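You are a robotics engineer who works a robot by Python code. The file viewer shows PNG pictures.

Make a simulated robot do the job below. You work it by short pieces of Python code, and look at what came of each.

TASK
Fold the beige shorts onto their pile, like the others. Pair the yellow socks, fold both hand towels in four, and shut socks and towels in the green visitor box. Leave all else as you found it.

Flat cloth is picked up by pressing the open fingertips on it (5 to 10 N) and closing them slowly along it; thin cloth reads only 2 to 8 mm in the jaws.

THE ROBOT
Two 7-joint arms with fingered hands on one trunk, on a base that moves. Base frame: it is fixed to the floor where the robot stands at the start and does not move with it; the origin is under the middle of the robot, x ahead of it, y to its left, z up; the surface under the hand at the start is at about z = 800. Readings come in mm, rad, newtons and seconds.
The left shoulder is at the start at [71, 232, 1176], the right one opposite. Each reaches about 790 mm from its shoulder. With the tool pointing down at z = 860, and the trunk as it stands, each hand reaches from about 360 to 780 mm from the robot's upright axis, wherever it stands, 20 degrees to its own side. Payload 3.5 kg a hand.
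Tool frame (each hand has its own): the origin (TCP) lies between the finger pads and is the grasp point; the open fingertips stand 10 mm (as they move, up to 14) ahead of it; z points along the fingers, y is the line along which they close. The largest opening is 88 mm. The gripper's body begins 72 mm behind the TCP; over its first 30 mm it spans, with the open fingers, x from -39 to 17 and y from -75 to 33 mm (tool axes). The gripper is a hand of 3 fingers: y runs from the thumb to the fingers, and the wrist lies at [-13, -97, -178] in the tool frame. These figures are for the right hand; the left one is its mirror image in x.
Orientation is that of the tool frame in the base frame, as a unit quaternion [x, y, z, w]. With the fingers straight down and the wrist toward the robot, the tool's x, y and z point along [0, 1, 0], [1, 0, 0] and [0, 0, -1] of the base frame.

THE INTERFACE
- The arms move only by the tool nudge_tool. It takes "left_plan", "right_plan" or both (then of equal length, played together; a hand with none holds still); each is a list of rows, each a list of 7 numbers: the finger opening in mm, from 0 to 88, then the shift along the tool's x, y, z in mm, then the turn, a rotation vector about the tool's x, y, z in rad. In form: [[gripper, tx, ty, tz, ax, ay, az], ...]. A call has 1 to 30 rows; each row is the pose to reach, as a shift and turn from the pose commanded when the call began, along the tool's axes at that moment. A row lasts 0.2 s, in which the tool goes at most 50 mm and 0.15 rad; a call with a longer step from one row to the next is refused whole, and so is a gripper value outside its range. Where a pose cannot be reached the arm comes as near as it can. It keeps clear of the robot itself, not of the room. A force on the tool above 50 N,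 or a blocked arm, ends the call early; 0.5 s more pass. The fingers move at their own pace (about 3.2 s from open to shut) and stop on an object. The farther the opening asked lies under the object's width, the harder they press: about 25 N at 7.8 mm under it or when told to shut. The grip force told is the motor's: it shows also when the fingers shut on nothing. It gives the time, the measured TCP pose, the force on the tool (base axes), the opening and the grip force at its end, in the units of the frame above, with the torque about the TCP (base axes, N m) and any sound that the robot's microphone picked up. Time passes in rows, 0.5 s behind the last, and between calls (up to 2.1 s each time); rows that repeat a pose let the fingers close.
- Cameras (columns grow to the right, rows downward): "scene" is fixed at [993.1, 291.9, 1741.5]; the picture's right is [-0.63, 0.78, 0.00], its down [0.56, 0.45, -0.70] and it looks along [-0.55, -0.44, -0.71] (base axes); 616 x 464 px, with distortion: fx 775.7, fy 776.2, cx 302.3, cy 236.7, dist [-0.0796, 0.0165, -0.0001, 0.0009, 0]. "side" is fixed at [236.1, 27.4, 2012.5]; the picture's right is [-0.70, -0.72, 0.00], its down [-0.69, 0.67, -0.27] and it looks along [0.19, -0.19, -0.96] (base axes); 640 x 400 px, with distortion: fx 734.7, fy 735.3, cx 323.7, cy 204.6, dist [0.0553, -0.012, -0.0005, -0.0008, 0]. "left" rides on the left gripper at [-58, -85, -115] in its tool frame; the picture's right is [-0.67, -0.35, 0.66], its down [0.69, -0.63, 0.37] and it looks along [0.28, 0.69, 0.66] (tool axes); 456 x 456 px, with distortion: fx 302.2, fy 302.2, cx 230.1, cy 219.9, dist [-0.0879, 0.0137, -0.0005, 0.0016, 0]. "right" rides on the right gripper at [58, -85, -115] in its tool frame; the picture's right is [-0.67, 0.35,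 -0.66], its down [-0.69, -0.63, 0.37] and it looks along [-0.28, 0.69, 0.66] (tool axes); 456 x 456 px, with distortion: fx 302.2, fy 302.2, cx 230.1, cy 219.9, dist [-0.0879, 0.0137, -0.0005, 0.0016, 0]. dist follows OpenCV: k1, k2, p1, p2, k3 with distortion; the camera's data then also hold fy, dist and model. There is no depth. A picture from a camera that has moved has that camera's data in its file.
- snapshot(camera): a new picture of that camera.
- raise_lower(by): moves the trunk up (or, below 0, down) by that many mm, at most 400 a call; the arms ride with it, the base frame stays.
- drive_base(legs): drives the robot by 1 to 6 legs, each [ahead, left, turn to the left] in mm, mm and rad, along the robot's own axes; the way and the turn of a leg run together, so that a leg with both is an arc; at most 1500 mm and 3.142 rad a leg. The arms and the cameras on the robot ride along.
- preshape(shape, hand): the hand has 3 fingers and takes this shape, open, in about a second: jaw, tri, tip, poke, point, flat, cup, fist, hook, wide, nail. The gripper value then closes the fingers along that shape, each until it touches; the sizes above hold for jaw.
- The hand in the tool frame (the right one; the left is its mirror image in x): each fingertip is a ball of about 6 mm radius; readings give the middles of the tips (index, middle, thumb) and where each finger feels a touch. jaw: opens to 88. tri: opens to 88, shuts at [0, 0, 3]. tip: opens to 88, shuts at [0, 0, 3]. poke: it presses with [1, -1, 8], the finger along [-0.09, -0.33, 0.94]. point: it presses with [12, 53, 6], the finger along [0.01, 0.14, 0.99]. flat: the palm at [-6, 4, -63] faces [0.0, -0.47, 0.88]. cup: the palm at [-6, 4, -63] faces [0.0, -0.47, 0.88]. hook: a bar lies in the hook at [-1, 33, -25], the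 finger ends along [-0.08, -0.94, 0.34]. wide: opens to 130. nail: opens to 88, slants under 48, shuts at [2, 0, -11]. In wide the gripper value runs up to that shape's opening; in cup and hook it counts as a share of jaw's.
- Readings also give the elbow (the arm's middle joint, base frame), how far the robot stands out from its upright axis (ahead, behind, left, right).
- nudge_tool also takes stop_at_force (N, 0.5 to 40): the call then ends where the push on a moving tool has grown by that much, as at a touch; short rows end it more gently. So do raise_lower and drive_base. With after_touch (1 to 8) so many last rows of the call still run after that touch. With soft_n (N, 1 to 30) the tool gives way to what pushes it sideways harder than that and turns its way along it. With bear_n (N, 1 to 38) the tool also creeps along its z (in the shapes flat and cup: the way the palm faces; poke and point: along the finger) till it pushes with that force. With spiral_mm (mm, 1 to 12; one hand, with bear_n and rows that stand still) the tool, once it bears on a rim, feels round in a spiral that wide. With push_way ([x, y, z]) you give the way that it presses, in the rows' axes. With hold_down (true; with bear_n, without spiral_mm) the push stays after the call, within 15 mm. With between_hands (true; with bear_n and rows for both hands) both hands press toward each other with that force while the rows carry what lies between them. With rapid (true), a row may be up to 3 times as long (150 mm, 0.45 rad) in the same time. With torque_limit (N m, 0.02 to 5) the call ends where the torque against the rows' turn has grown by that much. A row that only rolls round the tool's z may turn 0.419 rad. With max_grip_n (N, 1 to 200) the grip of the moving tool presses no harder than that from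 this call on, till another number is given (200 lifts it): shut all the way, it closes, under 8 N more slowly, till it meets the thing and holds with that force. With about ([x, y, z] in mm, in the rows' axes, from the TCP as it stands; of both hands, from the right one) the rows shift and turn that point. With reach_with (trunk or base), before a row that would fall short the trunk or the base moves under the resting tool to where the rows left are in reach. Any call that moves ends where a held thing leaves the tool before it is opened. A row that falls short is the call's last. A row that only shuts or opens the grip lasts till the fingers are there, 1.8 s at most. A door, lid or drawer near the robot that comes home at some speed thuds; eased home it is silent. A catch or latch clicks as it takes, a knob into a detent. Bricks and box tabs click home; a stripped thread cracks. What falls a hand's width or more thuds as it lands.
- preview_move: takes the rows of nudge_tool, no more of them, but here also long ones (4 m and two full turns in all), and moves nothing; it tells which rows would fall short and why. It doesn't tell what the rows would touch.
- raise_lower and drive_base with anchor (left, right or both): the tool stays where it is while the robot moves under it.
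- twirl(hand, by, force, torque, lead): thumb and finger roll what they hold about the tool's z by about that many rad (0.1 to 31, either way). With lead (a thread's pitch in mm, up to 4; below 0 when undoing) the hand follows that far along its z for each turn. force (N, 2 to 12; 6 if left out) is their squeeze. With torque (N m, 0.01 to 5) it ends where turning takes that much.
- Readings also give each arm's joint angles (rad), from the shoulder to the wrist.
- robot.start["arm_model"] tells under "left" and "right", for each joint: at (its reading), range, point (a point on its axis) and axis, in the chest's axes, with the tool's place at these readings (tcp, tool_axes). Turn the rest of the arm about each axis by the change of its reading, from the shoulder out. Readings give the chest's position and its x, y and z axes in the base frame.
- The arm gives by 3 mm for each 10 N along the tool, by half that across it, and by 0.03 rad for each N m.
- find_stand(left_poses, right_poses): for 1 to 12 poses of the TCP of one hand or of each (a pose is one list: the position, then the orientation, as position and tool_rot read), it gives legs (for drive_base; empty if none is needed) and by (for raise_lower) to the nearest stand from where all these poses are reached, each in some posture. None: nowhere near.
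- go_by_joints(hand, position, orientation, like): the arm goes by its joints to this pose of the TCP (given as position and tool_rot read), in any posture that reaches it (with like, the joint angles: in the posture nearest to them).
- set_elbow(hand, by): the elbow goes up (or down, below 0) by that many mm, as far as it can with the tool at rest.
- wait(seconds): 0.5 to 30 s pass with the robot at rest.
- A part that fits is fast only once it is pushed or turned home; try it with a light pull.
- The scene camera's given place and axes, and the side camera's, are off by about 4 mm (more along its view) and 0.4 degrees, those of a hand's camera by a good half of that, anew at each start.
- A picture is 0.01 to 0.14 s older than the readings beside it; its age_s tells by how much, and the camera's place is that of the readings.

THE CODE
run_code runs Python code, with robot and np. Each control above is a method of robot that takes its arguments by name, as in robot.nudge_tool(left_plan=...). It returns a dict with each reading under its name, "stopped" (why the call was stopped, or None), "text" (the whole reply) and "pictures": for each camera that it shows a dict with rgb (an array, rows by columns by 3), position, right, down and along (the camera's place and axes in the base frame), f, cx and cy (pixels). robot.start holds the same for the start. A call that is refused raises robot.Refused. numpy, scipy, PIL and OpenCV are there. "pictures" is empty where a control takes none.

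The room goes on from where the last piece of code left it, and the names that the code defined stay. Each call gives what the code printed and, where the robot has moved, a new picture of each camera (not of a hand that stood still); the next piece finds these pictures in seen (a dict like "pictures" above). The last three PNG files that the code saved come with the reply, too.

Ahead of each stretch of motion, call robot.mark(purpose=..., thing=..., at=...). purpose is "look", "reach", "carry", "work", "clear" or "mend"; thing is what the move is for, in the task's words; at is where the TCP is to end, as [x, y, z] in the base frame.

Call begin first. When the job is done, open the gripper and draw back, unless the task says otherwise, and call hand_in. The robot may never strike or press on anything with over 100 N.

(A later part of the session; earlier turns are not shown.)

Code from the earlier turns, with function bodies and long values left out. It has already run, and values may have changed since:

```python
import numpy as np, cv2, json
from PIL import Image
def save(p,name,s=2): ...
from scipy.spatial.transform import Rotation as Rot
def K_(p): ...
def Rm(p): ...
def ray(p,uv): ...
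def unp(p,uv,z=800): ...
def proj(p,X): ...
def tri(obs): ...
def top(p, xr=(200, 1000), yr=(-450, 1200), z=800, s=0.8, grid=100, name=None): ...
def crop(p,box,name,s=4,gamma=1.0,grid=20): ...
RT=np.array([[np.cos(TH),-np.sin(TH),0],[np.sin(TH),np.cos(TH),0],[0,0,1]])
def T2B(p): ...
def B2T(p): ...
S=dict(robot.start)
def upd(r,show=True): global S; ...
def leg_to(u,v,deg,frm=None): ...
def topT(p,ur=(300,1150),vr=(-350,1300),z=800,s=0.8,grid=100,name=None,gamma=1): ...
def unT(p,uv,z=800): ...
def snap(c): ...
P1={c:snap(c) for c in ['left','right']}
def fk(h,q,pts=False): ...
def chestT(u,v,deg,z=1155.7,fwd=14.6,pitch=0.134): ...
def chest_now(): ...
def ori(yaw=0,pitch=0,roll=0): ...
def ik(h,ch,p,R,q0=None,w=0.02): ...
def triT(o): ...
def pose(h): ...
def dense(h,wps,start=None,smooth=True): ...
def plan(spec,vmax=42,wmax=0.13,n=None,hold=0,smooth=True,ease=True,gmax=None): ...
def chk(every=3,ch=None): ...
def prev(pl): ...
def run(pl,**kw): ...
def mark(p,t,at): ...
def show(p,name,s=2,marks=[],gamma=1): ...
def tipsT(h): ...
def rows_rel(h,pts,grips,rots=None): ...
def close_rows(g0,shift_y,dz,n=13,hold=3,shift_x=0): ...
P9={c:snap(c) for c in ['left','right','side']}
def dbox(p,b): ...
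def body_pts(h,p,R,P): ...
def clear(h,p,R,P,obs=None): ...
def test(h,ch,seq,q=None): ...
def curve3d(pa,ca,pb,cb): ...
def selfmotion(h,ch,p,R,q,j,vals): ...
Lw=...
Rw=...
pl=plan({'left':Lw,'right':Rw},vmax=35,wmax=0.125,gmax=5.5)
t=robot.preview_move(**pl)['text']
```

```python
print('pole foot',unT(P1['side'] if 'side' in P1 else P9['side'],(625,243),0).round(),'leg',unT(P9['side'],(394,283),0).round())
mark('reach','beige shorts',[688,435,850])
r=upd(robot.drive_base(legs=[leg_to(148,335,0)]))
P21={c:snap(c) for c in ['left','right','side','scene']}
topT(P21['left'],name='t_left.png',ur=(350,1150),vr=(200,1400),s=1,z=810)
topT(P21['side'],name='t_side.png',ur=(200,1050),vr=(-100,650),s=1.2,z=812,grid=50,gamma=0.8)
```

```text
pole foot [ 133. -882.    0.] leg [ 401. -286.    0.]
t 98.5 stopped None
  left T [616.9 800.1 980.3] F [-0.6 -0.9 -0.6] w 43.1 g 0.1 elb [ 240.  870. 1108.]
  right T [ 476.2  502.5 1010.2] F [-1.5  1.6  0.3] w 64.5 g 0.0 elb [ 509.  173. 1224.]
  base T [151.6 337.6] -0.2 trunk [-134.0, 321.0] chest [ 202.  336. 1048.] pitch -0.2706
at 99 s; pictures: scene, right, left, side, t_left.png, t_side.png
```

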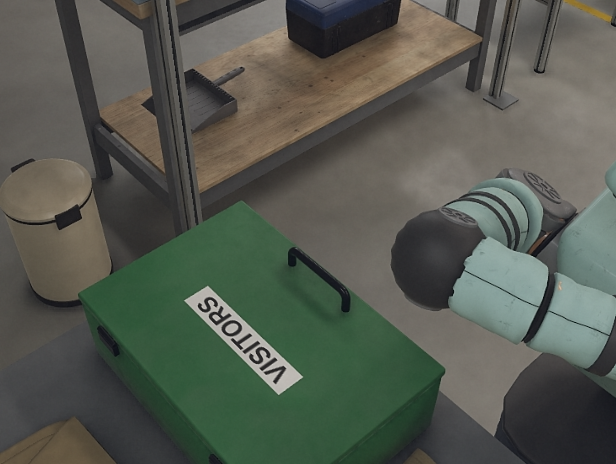

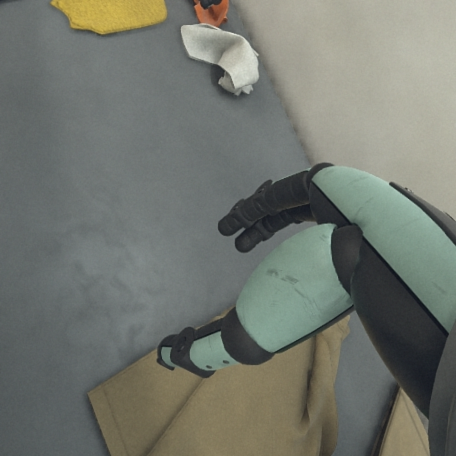

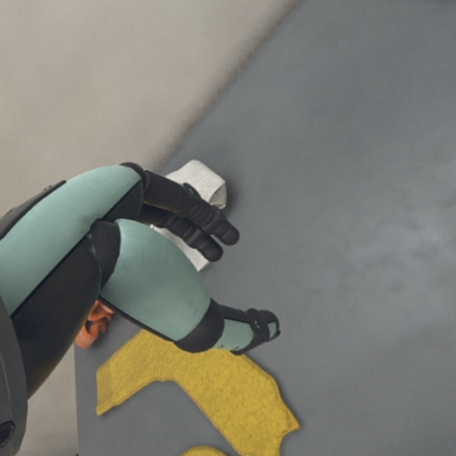

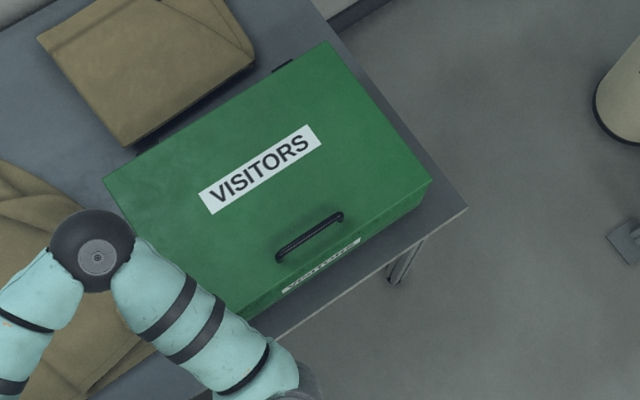

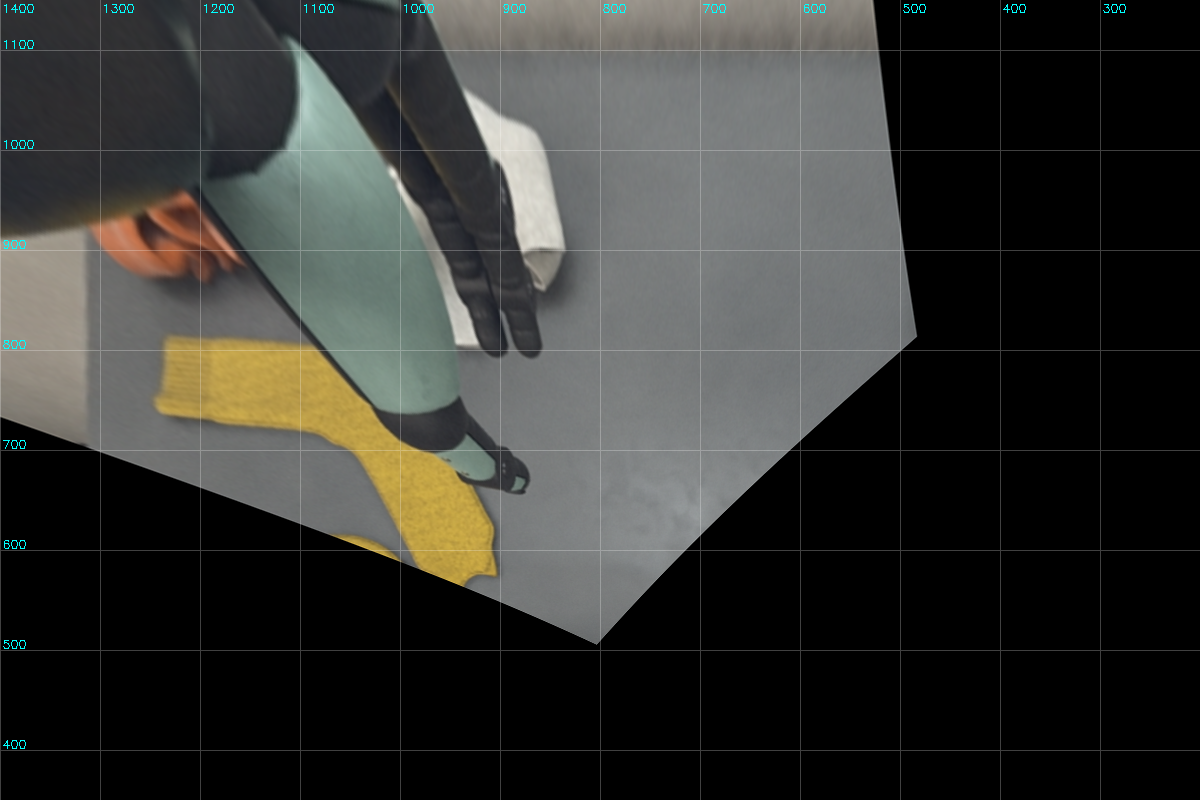

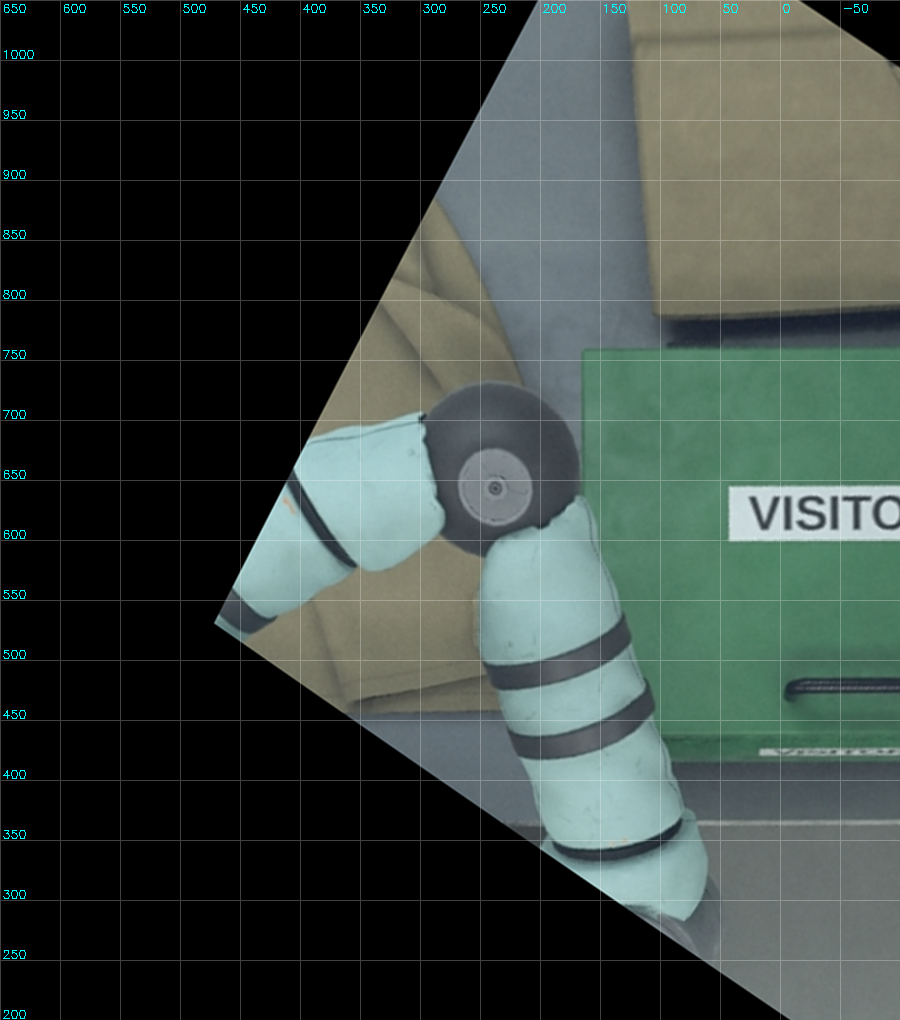

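```python
good={'left':np.array([1.6,1.1,-1.5,1.7,1.7,-1.3,1.9]),'right':np.array([1.6,1.1,-1.4,1.7,-1.8,1.3,-2.2])}
ql=test('left',chest_now(),[([688,437,860],ori(0))],good['left'])
qr=test('right',chest_now(),[([688,232,860],ori(0))])
pl=plan({'left':[([660,600,950],ori(0),50),([688,437,862],ori(0),60)],'right':[([600,330,960],ori(12),64),([688,234,862],ori(0),60)]})
prev(pl); chk(3)
```

```text
left [688, 437, 860] err 0.0 0.0 [ 1.81  1.02 -1.49  2.07  1.43 -1.56  2.05] el [ 522.  722. 1098.] wr [ 591.  450. 1038.] {}
right [688, 232, 860] err 0.0 0.0 [ 1.91  1.04 -1.62  2.07 -2.57  1.45 -1.92] el [ 517.  -45. 1123.] wr [ 591.  219. 1038.] {'box': (39, 'hand3')}
rows 12 left hand would fall short: row 10, 11, 12 (row 10: joint 1, 2 at its end (1 is at the shoulder); short by 22.0 mm and 0.0 rad; another posture of the arm reaches the last pose; with reach_with the robot looks for a place from which the rows are in reach)
left fingertips at the last pose, as now bent (base frame): [[779.0, 304.0, 859.0], [782.0, 319.0, 859.0], [725.0, 319.0, 859.0]]
right fingertips at the last pose, as now bent (base frame): [[755.0, 113.0, 858.0], [752.0, 99.0, 859.0], [680.0, 121.0, 859.0]]
left 0 [619. 791. 980.] err 0.0 [-0.63  1.73  1.11  1.9   1.98 -1.3   0.73] el [ 248.  871. 1111.] wr [ 523.  804. 1158.]
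left 3 [642. 687. 969.] err 0.0 [-0.65  1.96  1.09  2.04  1.83 -1.21  1.11] el [ 301.  851. 1149.] wr [ 546.  700. 1147.]
left 6 [664. 578. 943.] err 0.0 [-0.7   2.31  1.08  2.07  1.68 -1.13  1.51] el [ 379.  796. 1190.] wr [ 567.  590. 1121.]
left 9 [683. 472. 887.] err 18.0 [-1.12  2.54  1.44  2.04  1.43 -1.21  1.81] el [ 446.  758. 1145.] wr [ 574.  514. 1066.]
left 10 [687. 446. 868.] err 36.7 [-1.12  2.54  1.39  2.07  1.33 -1.1   1.84] el [ 446.  759. 1144.] wr [ 569.  517. 1051.]
left 11 [688. 437. 862.] err 43.4 [-1.12  2.54  1.38  2.07  1.3  -1.07  1.85] el [ 446.  759. 1144.] wr [ 568.  518. 1046.]
right 0 [ 482.  493. 1009.] err 0.0 [ 2.38  0.42 -1.27  1.96 -2.21  1.65 -2.03] el [ 514.  165. 1222.] wr [ 407.  430. 1187.]
right 3 [548. 398. 989.] err 0.0 [ 2.26  0.71 -1.36  2.14 -2.27  1.66 -2.  ] el [ 526.   73. 1208.] wr [ 463.  350. 1167.]
right 6 [613. 315. 951.] err 0.0 [ 2.14  0.93 -1.47  2.19 -2.38  1.62 -1.99] el [ 521.    2. 1180.] wr [ 520.  285. 1129.]
right 9 [670. 251. 888.] err 0.0 [ 1.97  1.03 -1.58  2.12 -2.52  1.5  -1.96] el [ 517.  -38. 1138.] wr [ 574.  234. 1066.]
right 11 [688. 234. 862.] err 0.0 [ 1.91  1.03 -1.61  2.07 -2.57  1.46 -1.93] el [ 518.  -44. 1122.] wr [ 591.  221. 1040.]
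at 99 s; pictures: scene, side
```

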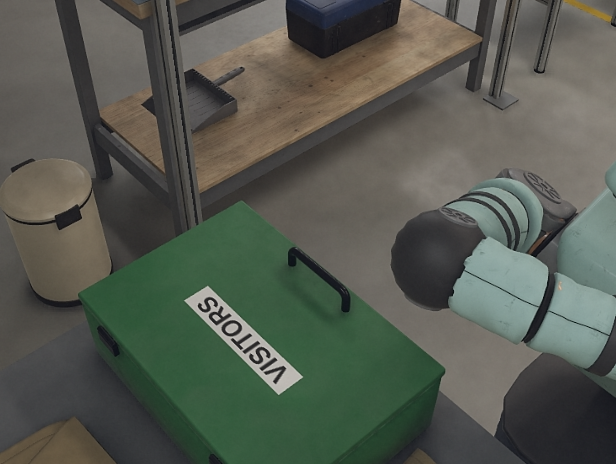

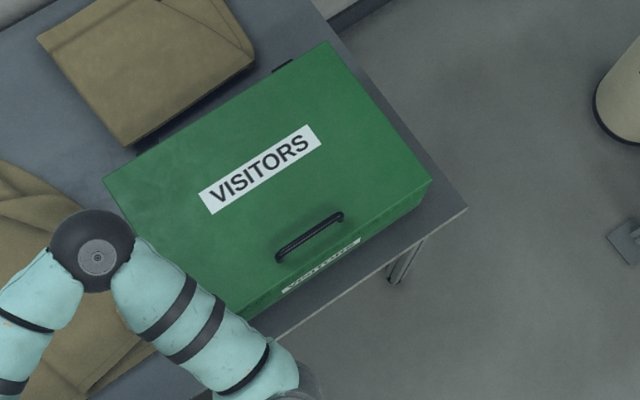

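```python
def jpath(h,q1,n=10):
    cp,cR=chest_now(); q0=np.array(S[h+'_joint angles'])
    for f in np.linspace(0,1,n+1):
        a,b,P=fk(h,q0+(q1-q0)*f,True); a=cR@a+cp; P=P@cR.T+cp
        print(round(f,1),a.round(),'el',P[3].round(),clear(h,a,cR@b,P))
ql=test('left',chest_now(),[([686,470,915],ori(0))],good['left']); jpath('left',ql)
```

```text
left [686, 470, 915] err 0.0 0.0 [ 1.89  1.17 -1.43  2.11  1.58 -1.57  1.93] el [ 495.  752. 1128.] wr [ 589.  483. 1093.] {}
0.0 [614. 801. 983.] el [ 241.  873. 1106.] {}
0.1 [616. 797. 960.] el [ 244.  877. 1081.] {}
0.2 [624. 780. 936.] el [ 257.  879. 1056.] {}
0.3 [637. 749. 914.] el [ 279.  878. 1033.] {}
0.4 [653. 707. 899.] el [ 310.  872. 1016.] {}
0.5 [668. 657. 890.] el [ 346.  862. 1007.] {}
0.6 [678. 605. 887.] el [ 385.  847. 1009.] {}
0.7 [683. 555. 890.] el [ 423.  827. 1023.] {}
0.8 [684. 513. 895.] el [ 456.  804. 1049.] {}
0.9 [684. 484. 903.] el [ 481.  779. 1084.] {}
1.0 [686. 470. 915.] el [ 495.  752. 1128.] {}
at 99 s; pictures: none, as the robot has not moved
```

```python
def quatB(R): return Rot.from_matrix(RT@R).as_quat().tolist()
def gbj(h,p,R,like=None):
    kw=dict(hand=h,position=T2B(p).tolist(),orientation=quatB(R))
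    if like is not None: kw['like']=[float(x) for x in like]
    r=upd(robot.go_by_joints(**kw)); print(S[h+'_joint angles']); return r
mark('reach','beige shorts',[686,234,870])
r=run(plan({'right':[([600,330,965],ori(12),64),([686,236,875],ori(0),60)]}))
mark('reach','beige shorts',[686,470,915])
r=gbj('left',[686,470,915],ori(0),ql)
P22={c:snap(c) for c in ['left','right','side']}
topT(P22['left'],name='t_left.png',ur=(500,1050),vr=(100,600),s=1.6,z=812,grid=50,gamma=0.9)
topT(P22['right'],name='t_right.png',ur=(500,1050),vr=(100,600),s=1.6,z=812,grid=50,gamma=0.9)
```

```text
t 101.9 stopped None
  left T [617.  800.2 980.2] F [-0.5  0.1 -0.9] w 43.1 g 0.0 elb [ 240.  870. 1106.]
  right T [685.7 237.5 874.4] F [0.2 0.5 0.8] w 62.2 g 0.0 elb [ 516.  -45. 1132.]
  base T [151.6 337.6] -0.2 trunk [-134.0, 321.0] chest [ 203.  336. 1048.] pitch -0.272
   ["right joints allow a turn about the tool's z of: [5.585, -0.873]"]
t 106.2 stopped None
  left T [686.2 469.6 914.7] F [ 1.4 -1.  -0.3] w 43.1 g 0.1 elb [ 490.  751. 1133.]
  right T [686.1 236.3 875. ] F [-0.8 -0.1  0.3] w 62.2 g 0.1 elb [ 516.  -46. 1131.]
  base T [151.6 337.6] -0.2 trunk [-134.0, 321.0] chest [ 204.  335. 1047.] pitch -0.2732
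[1.909, 1.192, -1.449, 2.135, 1.58, -1.557, 1.934]
at 106 s; pictures: scene, right, left, side, t_left.png, t_right.png
```

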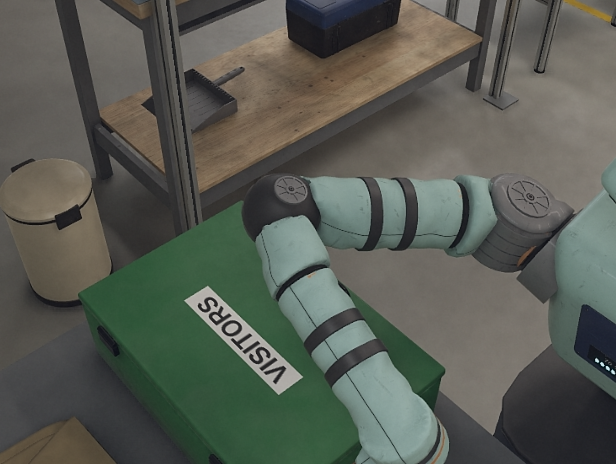

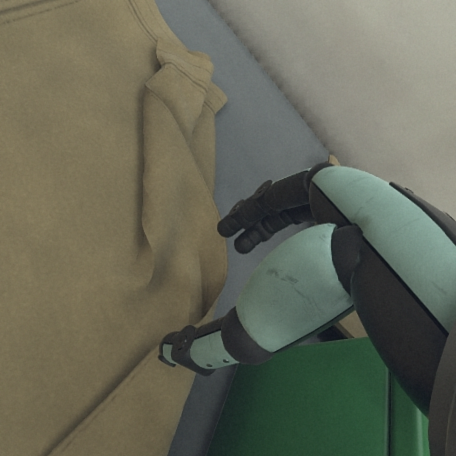

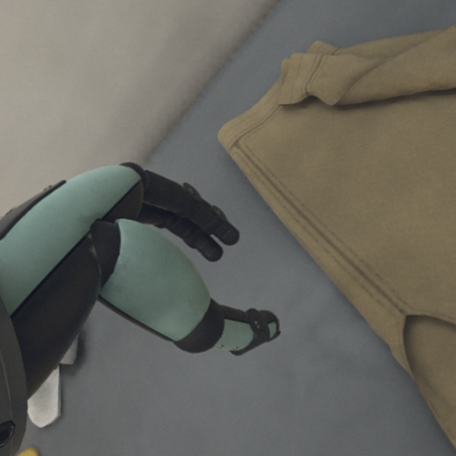

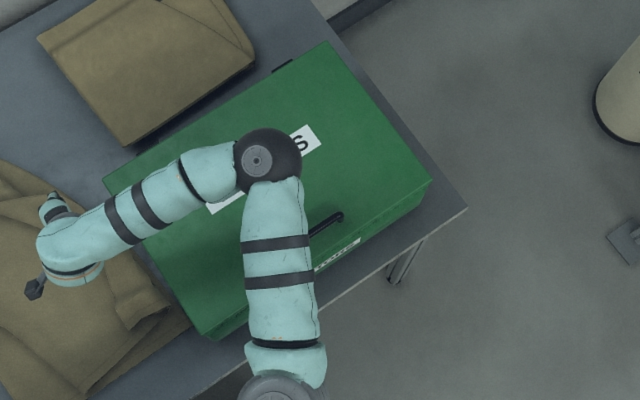

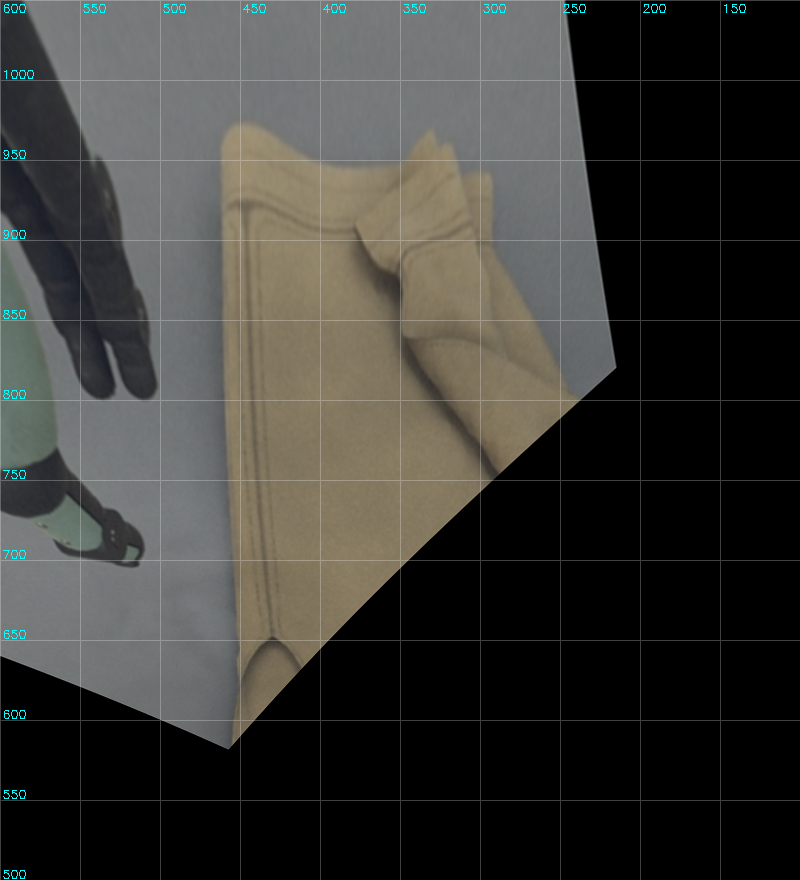

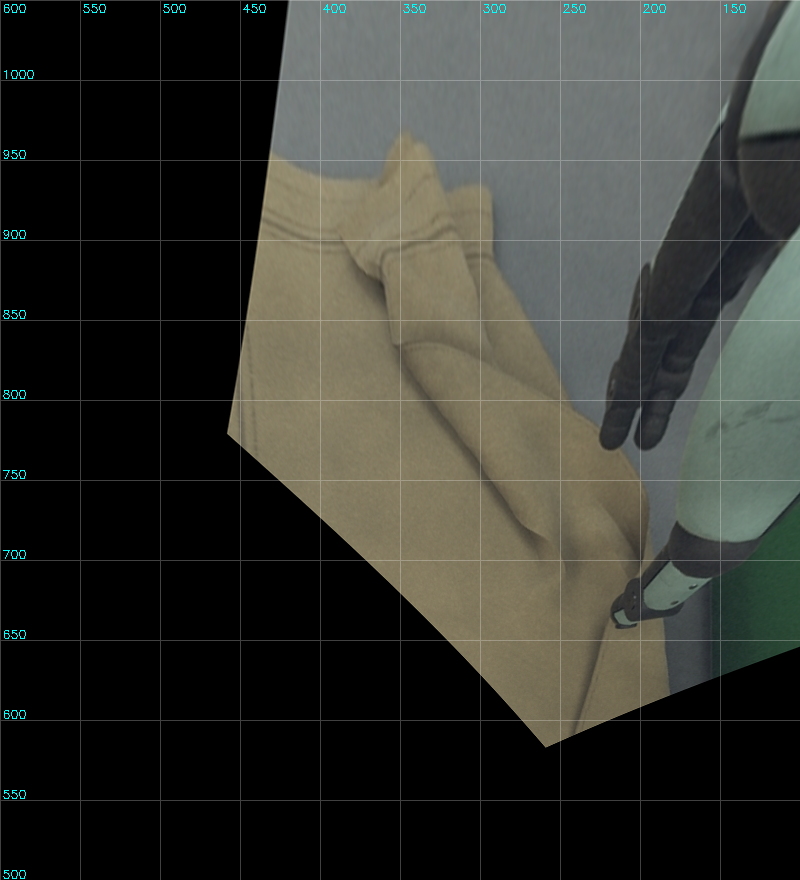

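```python
mark('reach','beige shorts',[694,425,816])
r=run(plan({'left':[([694,428,850],ori(0),60),([694,425,824],ori(0),60)],'right':[([690,238,855],ori(0),60),([692,240,842],ori(0),60)]},vmax=30))
p0=pose('left')[0]
zs=[820,818,816.5,815,813.5,812,810.5]
r=run({'left_plan':rows_rel('left',[[694,425,z] for z in zs],[60]*len(zs))},stop_at_force=5)
```

```text
t 107.8 stopped None
  left T [693.3 425.1 824.1] F [ 0.8 -0.3 -0.2] w 59.0 g 0.0 elb [ 530.  709. 1079.]
  right T [690.9 239.5 841.7] F [-2.2 -1.1  2.1] w 62.2 g 0.1 elb [ 525.  -38. 1112.]
  base T [151.6 337.6] -0.2 trunk [-134.0, 321.0] chest [ 204.  334. 1047.] pitch -0.2732
   ["left joints allow a turn about the tool's z of: [2.793, -1.571]", "right joints allow a turn about the tool's z of: [5.585, -0.873]"]
t 109.9 stopped stopped in row 7 (left hand): the force on the tool changed by as much as was asked; the commanded pose now lies on the row's line, as far along as the tool got
  left T [694.3 425.  814.5] F [ 2.  -0.6  2.1] w 59.7 g 0.0 elb [ 531.  708. 1072.]
  right T [690.9 239.4 841.6] F [-1.9 -0.2  2. ] w 62.2 g 0.0 elb [ 525.  -38. 1112.]
  base T [151.6 337.6] -0.2 trunk [-133.0, 322.0] chest [ 204.  334. 1047.] pitch -0.273
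   ["left joints allow a turn about the tool's z of: [2.793, -1.571]", "stopped in row 7 (left hand): the force on the tool changed by as much as was asked; the commanded pose now lies on the row's line, as far along as the tool got"]
at 110 s; pictures: scene, right, left, side
```

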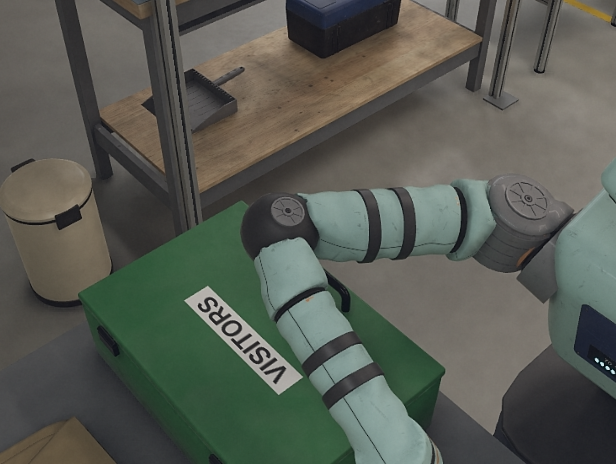

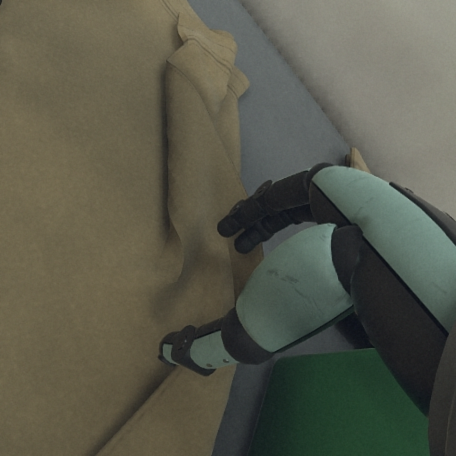

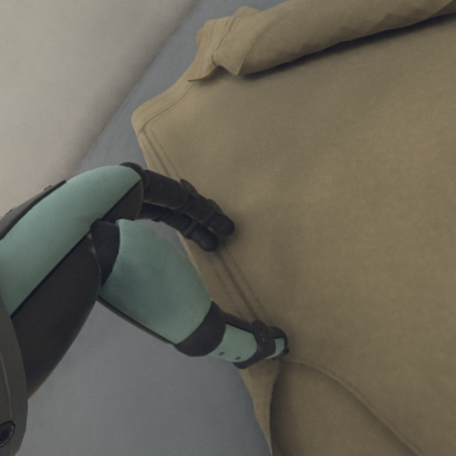

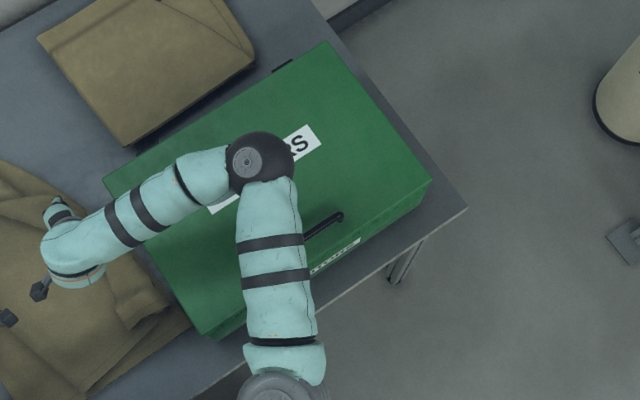

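```python
PA={c:snap(c) for c in ['side','left']}
mark('work','beige shorts',[694,453,815])
r=run({'left_plan':[[60,x,0,0,0,0,0] for x in (4,11,19,25,28)]})
P23={c:snap(c) for c in ['left','right','side']}
a=topT(PA['side'],ur=(420,900),vr=(130,480),s=1.8,z=808,grid=50,gamma=0.8);b=topT(P23['side'],ur=(420,900),vr=(130,480),s=1.8,z=808,grid=50,gamma=0.8)
Image.fromarray(np.hstack([a,b])).save('t_side.png')
a=topT(PA['left'],ur=(550,1000),vr=(200,550),s=1.8,z=810,grid=50,gamma=0.8);b=topT(P23['left'],ur=(550,1000),vr=(200,550),s=1.8,z=810,grid=50,gamma=0.8)
Image.fromarray(np.hstack([a,b])).save('t_left.png')
```

```text
t 111.2 stopped None
  left T [694.2 452.5 814.5] F [ 1.8 -1.7  1.7] w 60.5 g 0.0 elb [ 517.  732. 1073.]
  right T [690.7 239.4 841.9] F [-1.9 -0.2  2. ] w 62.2 g 0.1 elb [ 525.  -38. 1112.]
  base T [151.6 337.6] -0.2 trunk [-133.0, 322.0] chest [ 204.  334. 1047.] pitch -0.2728
   ["left joints allow a turn about the tool's z of: [2.793, -1.571]"]
at 111 s; pictures: scene, left, side, t_side.png, t_left.png
```

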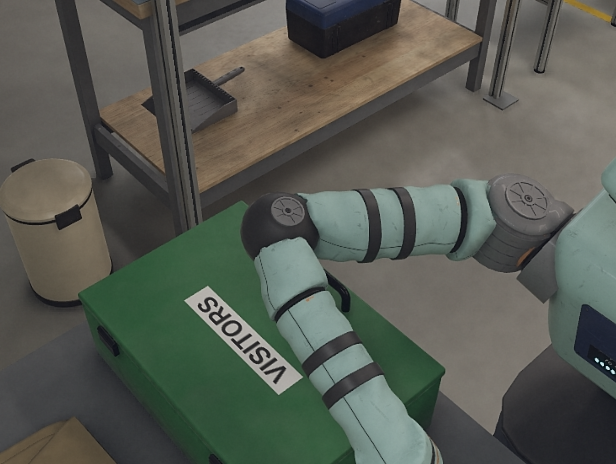

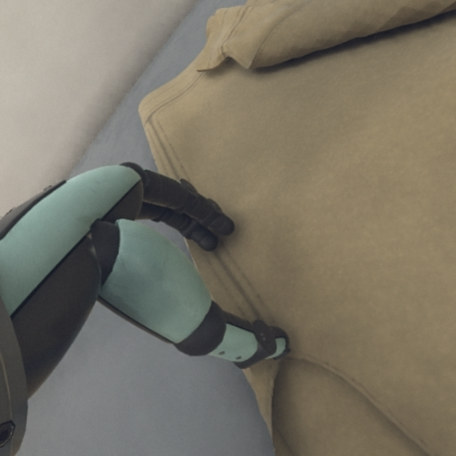

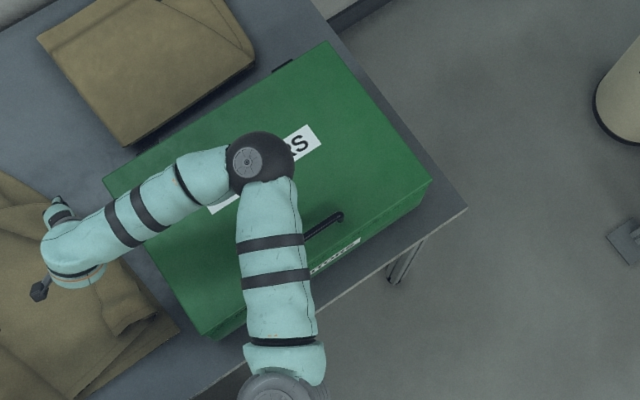

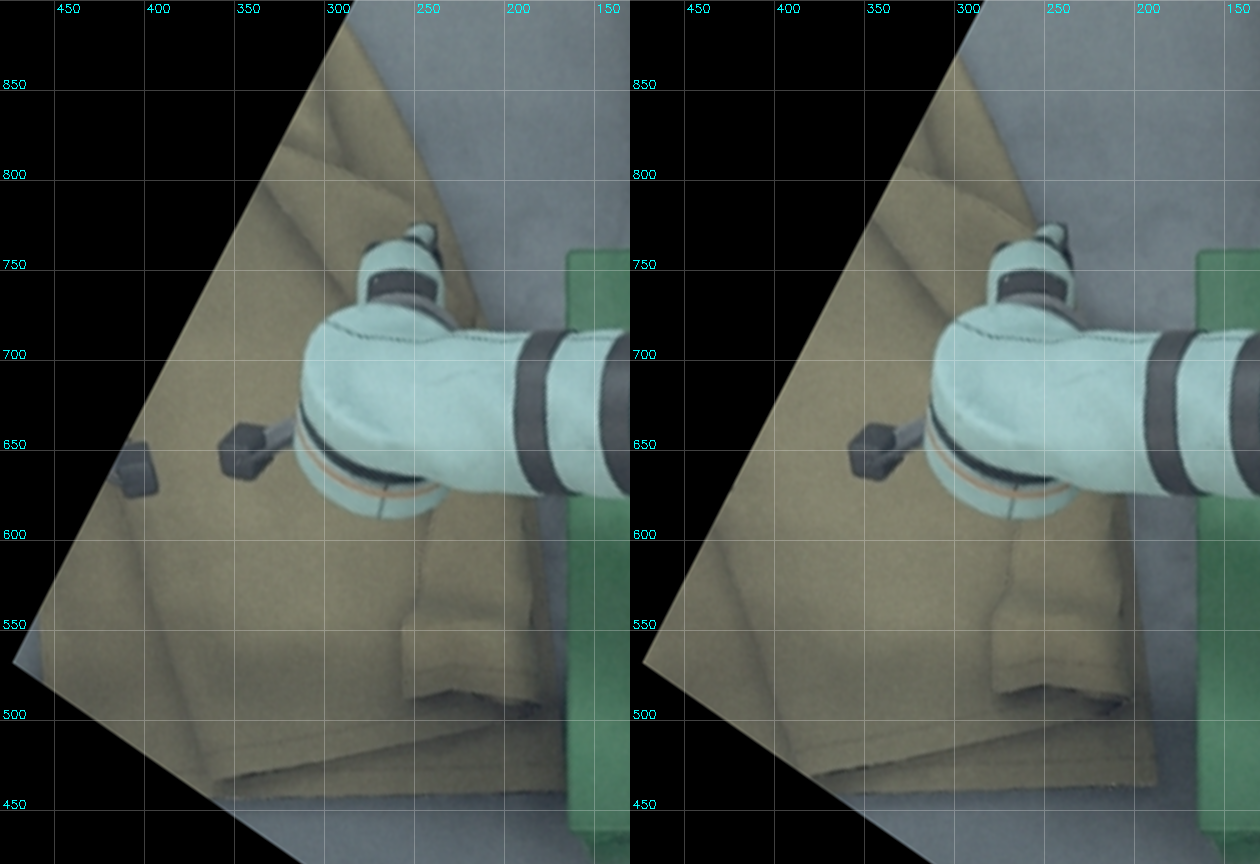

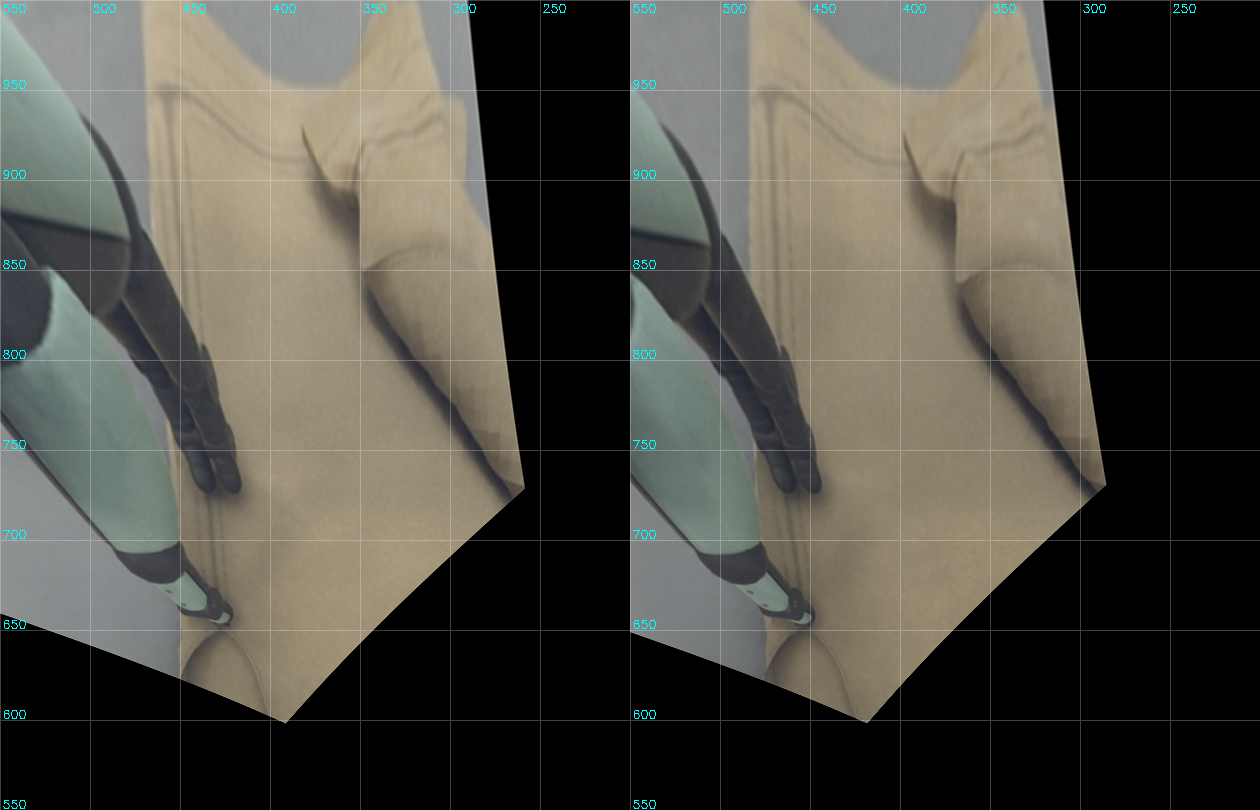

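```python
mark('reach','beige shorts',[694,256,815])
r=run(plan({'right':[([694,256,824],ori(0),60)]},vmax=20,n=2,ease=False))
zs=[820,818,816.5,815,813.5,812,810.5]
r=run({'right_plan':rows_rel('right',[[694,256,z] for z in zs],[60]*len(zs))},stop_at_force=6)
```

```text
t 112.1 stopped None
  left T [694.5 452.9 814.6] F [ 1.7 -1.3  0.4] w 60.5 g 0.0 elb [ 517.  732. 1073.]
  right T [693.6 256.2 823.9] F [-0.7  0.8  0.7] w 62.2 g 0.0 elb [ 535.  -21. 1100.]
  base T [151.6 337.6] -0.2 trunk [-133.0, 322.0] chest [ 204.  334. 1047.] pitch -0.2731
   ["right joints allow a turn about the tool's z of: [5.585, -0.873]"]
t 114.1 stopped stopped in row 7 (right hand): the force on the tool changed by as much as was asked; the commanded pose now lies on the row's line, as far along as the tool got
  left T [694.3 453.  814.9] F [ 1.4 -1.   1.8] w 61.0 g 0.1 elb [ 517.  732. 1073.]
  right T [694.8 256.  814.3] F [-0.3  1.1  1.5] w 48.3 g 4.4 elb [ 537.  -20. 1094.]
  base T [151.6 337.6] -0.2 trunk [-133.0, 322.0] chest [ 203.  334. 1047.] pitch -0.2725
   ["right joints allow a turn about the tool's z of: [5.585, -0.873]", "stopped in row 7 (right hand): the force on the tool changed by as much as was asked; the commanded pose now lies on the row's line, as far along as the tool got"]
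at 114 s; pictures: scene, right, side
```

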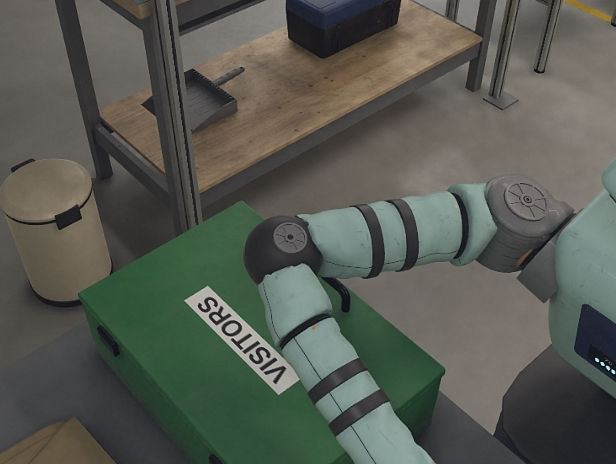

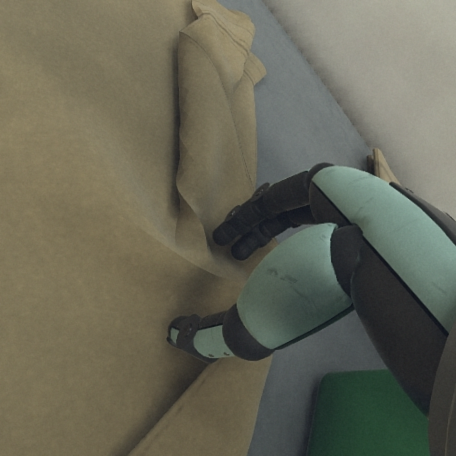

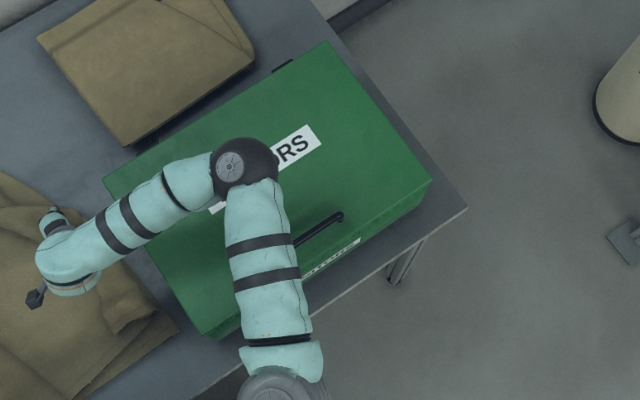

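```python
mark('reach','beige shorts',[694,453,813])
r=run({'left_plan':close_rows(60,0,1.8,n=12),'right_plan':close_rows(49,0,1.8,n=12)})
print(S['left_fingertips'],S['right_fingertips'])
```

```text
t 120.3 stopped None
  left T [694.4 452.6 815.3] F [ 2.  -1.7  4.1] w 6.6 g 25.0 elb [ 517.  732. 1073.]
  right T [694.6 256.5 813.9] F [0.1 0.8 6. ] w 7.8 g 24.8 elb [ 537.  -20. 1094.]
  base T [151.6 337.6] -0.2 trunk [-133.0, 322.0] chest [ 203.  335. 1048.] pitch -0.2719
   ['left_mean force: [1.56, -0.8, 2.61]', 'right_mean force: [-0.72, 0.52, 4.8]', "left joints allow a turn about the tool's z of: [2.793, -1.571]", "right joints allow a turn about the tool's z of: [5.585, -0.873]"]
[[-5.1, 10.1, 3.4], [9.2, 7.5, 1.3], [-3.1, -3.3, 0.9]] [[10.2, 9.2, 1.8], [-7.2, 11.6, 3.2], [-0.2, -5.1, -0.5]]
at 120 s; pictures: scene, right, left, side
```

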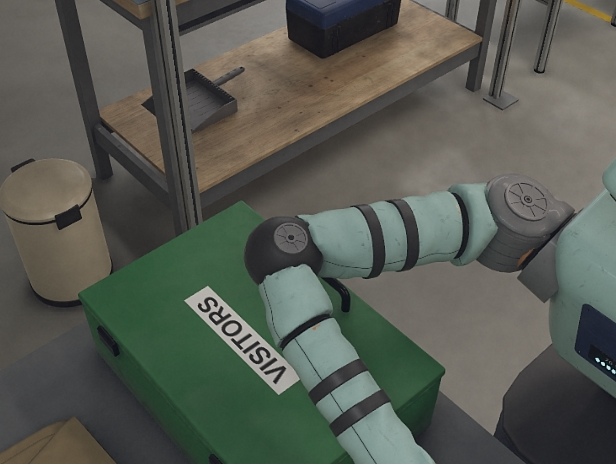

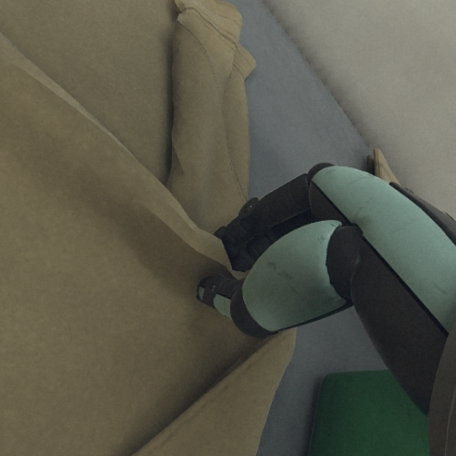

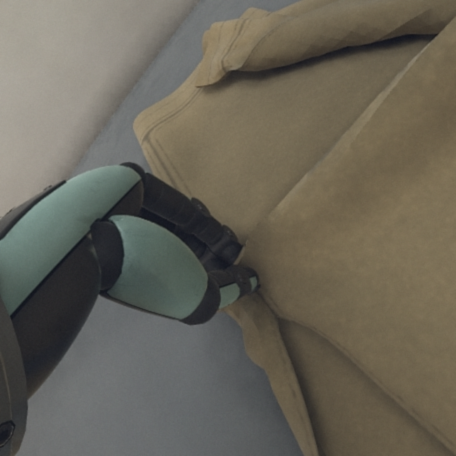

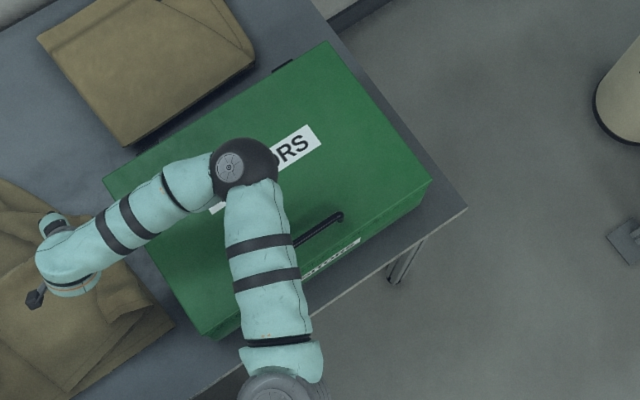

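```python
mark('carry','beige shorts',[700,453,900])
r=run(plan({'left':[([700,453,900],ori(0),0)],'right':[([700,256,900],ori(0),0)]},vmax=25))
P24={c:snap(c) for c in ['left','right','side']}
show(P24['right'],'h_right.png',2,gamma=0.8); show(P24['left'],'h_left.png',2,gamma=0.8); crop(P24['side'],(0,130,220,400),'c1.png',3,0.8)
```

```text
t 122.2 stopped None
  left T [700.9 453.2 897.8] F [ 0.7 -1.5 -0.6] w 5.6 g 24.8 elb [ 507.  734. 1120.]
  right T [699.8 255.5 897.3] F [-1.3  1.8 -1.5] w 6.1 g 25.0 elb [ 522.  -28. 1142.]
  base T [151.6 337.6] -0.2 trunk [-133.0, 322.0] chest [ 204.  335. 1047.] pitch -0.2735
   ["left joints allow a turn about the tool's z of: [2.269, -1.571]", "right joints allow a turn about the tool's z of: [5.585, -0.873]"]
at 122 s; pictures: scene, right, left, side, h_right.png, h_left.png, c1.png
```

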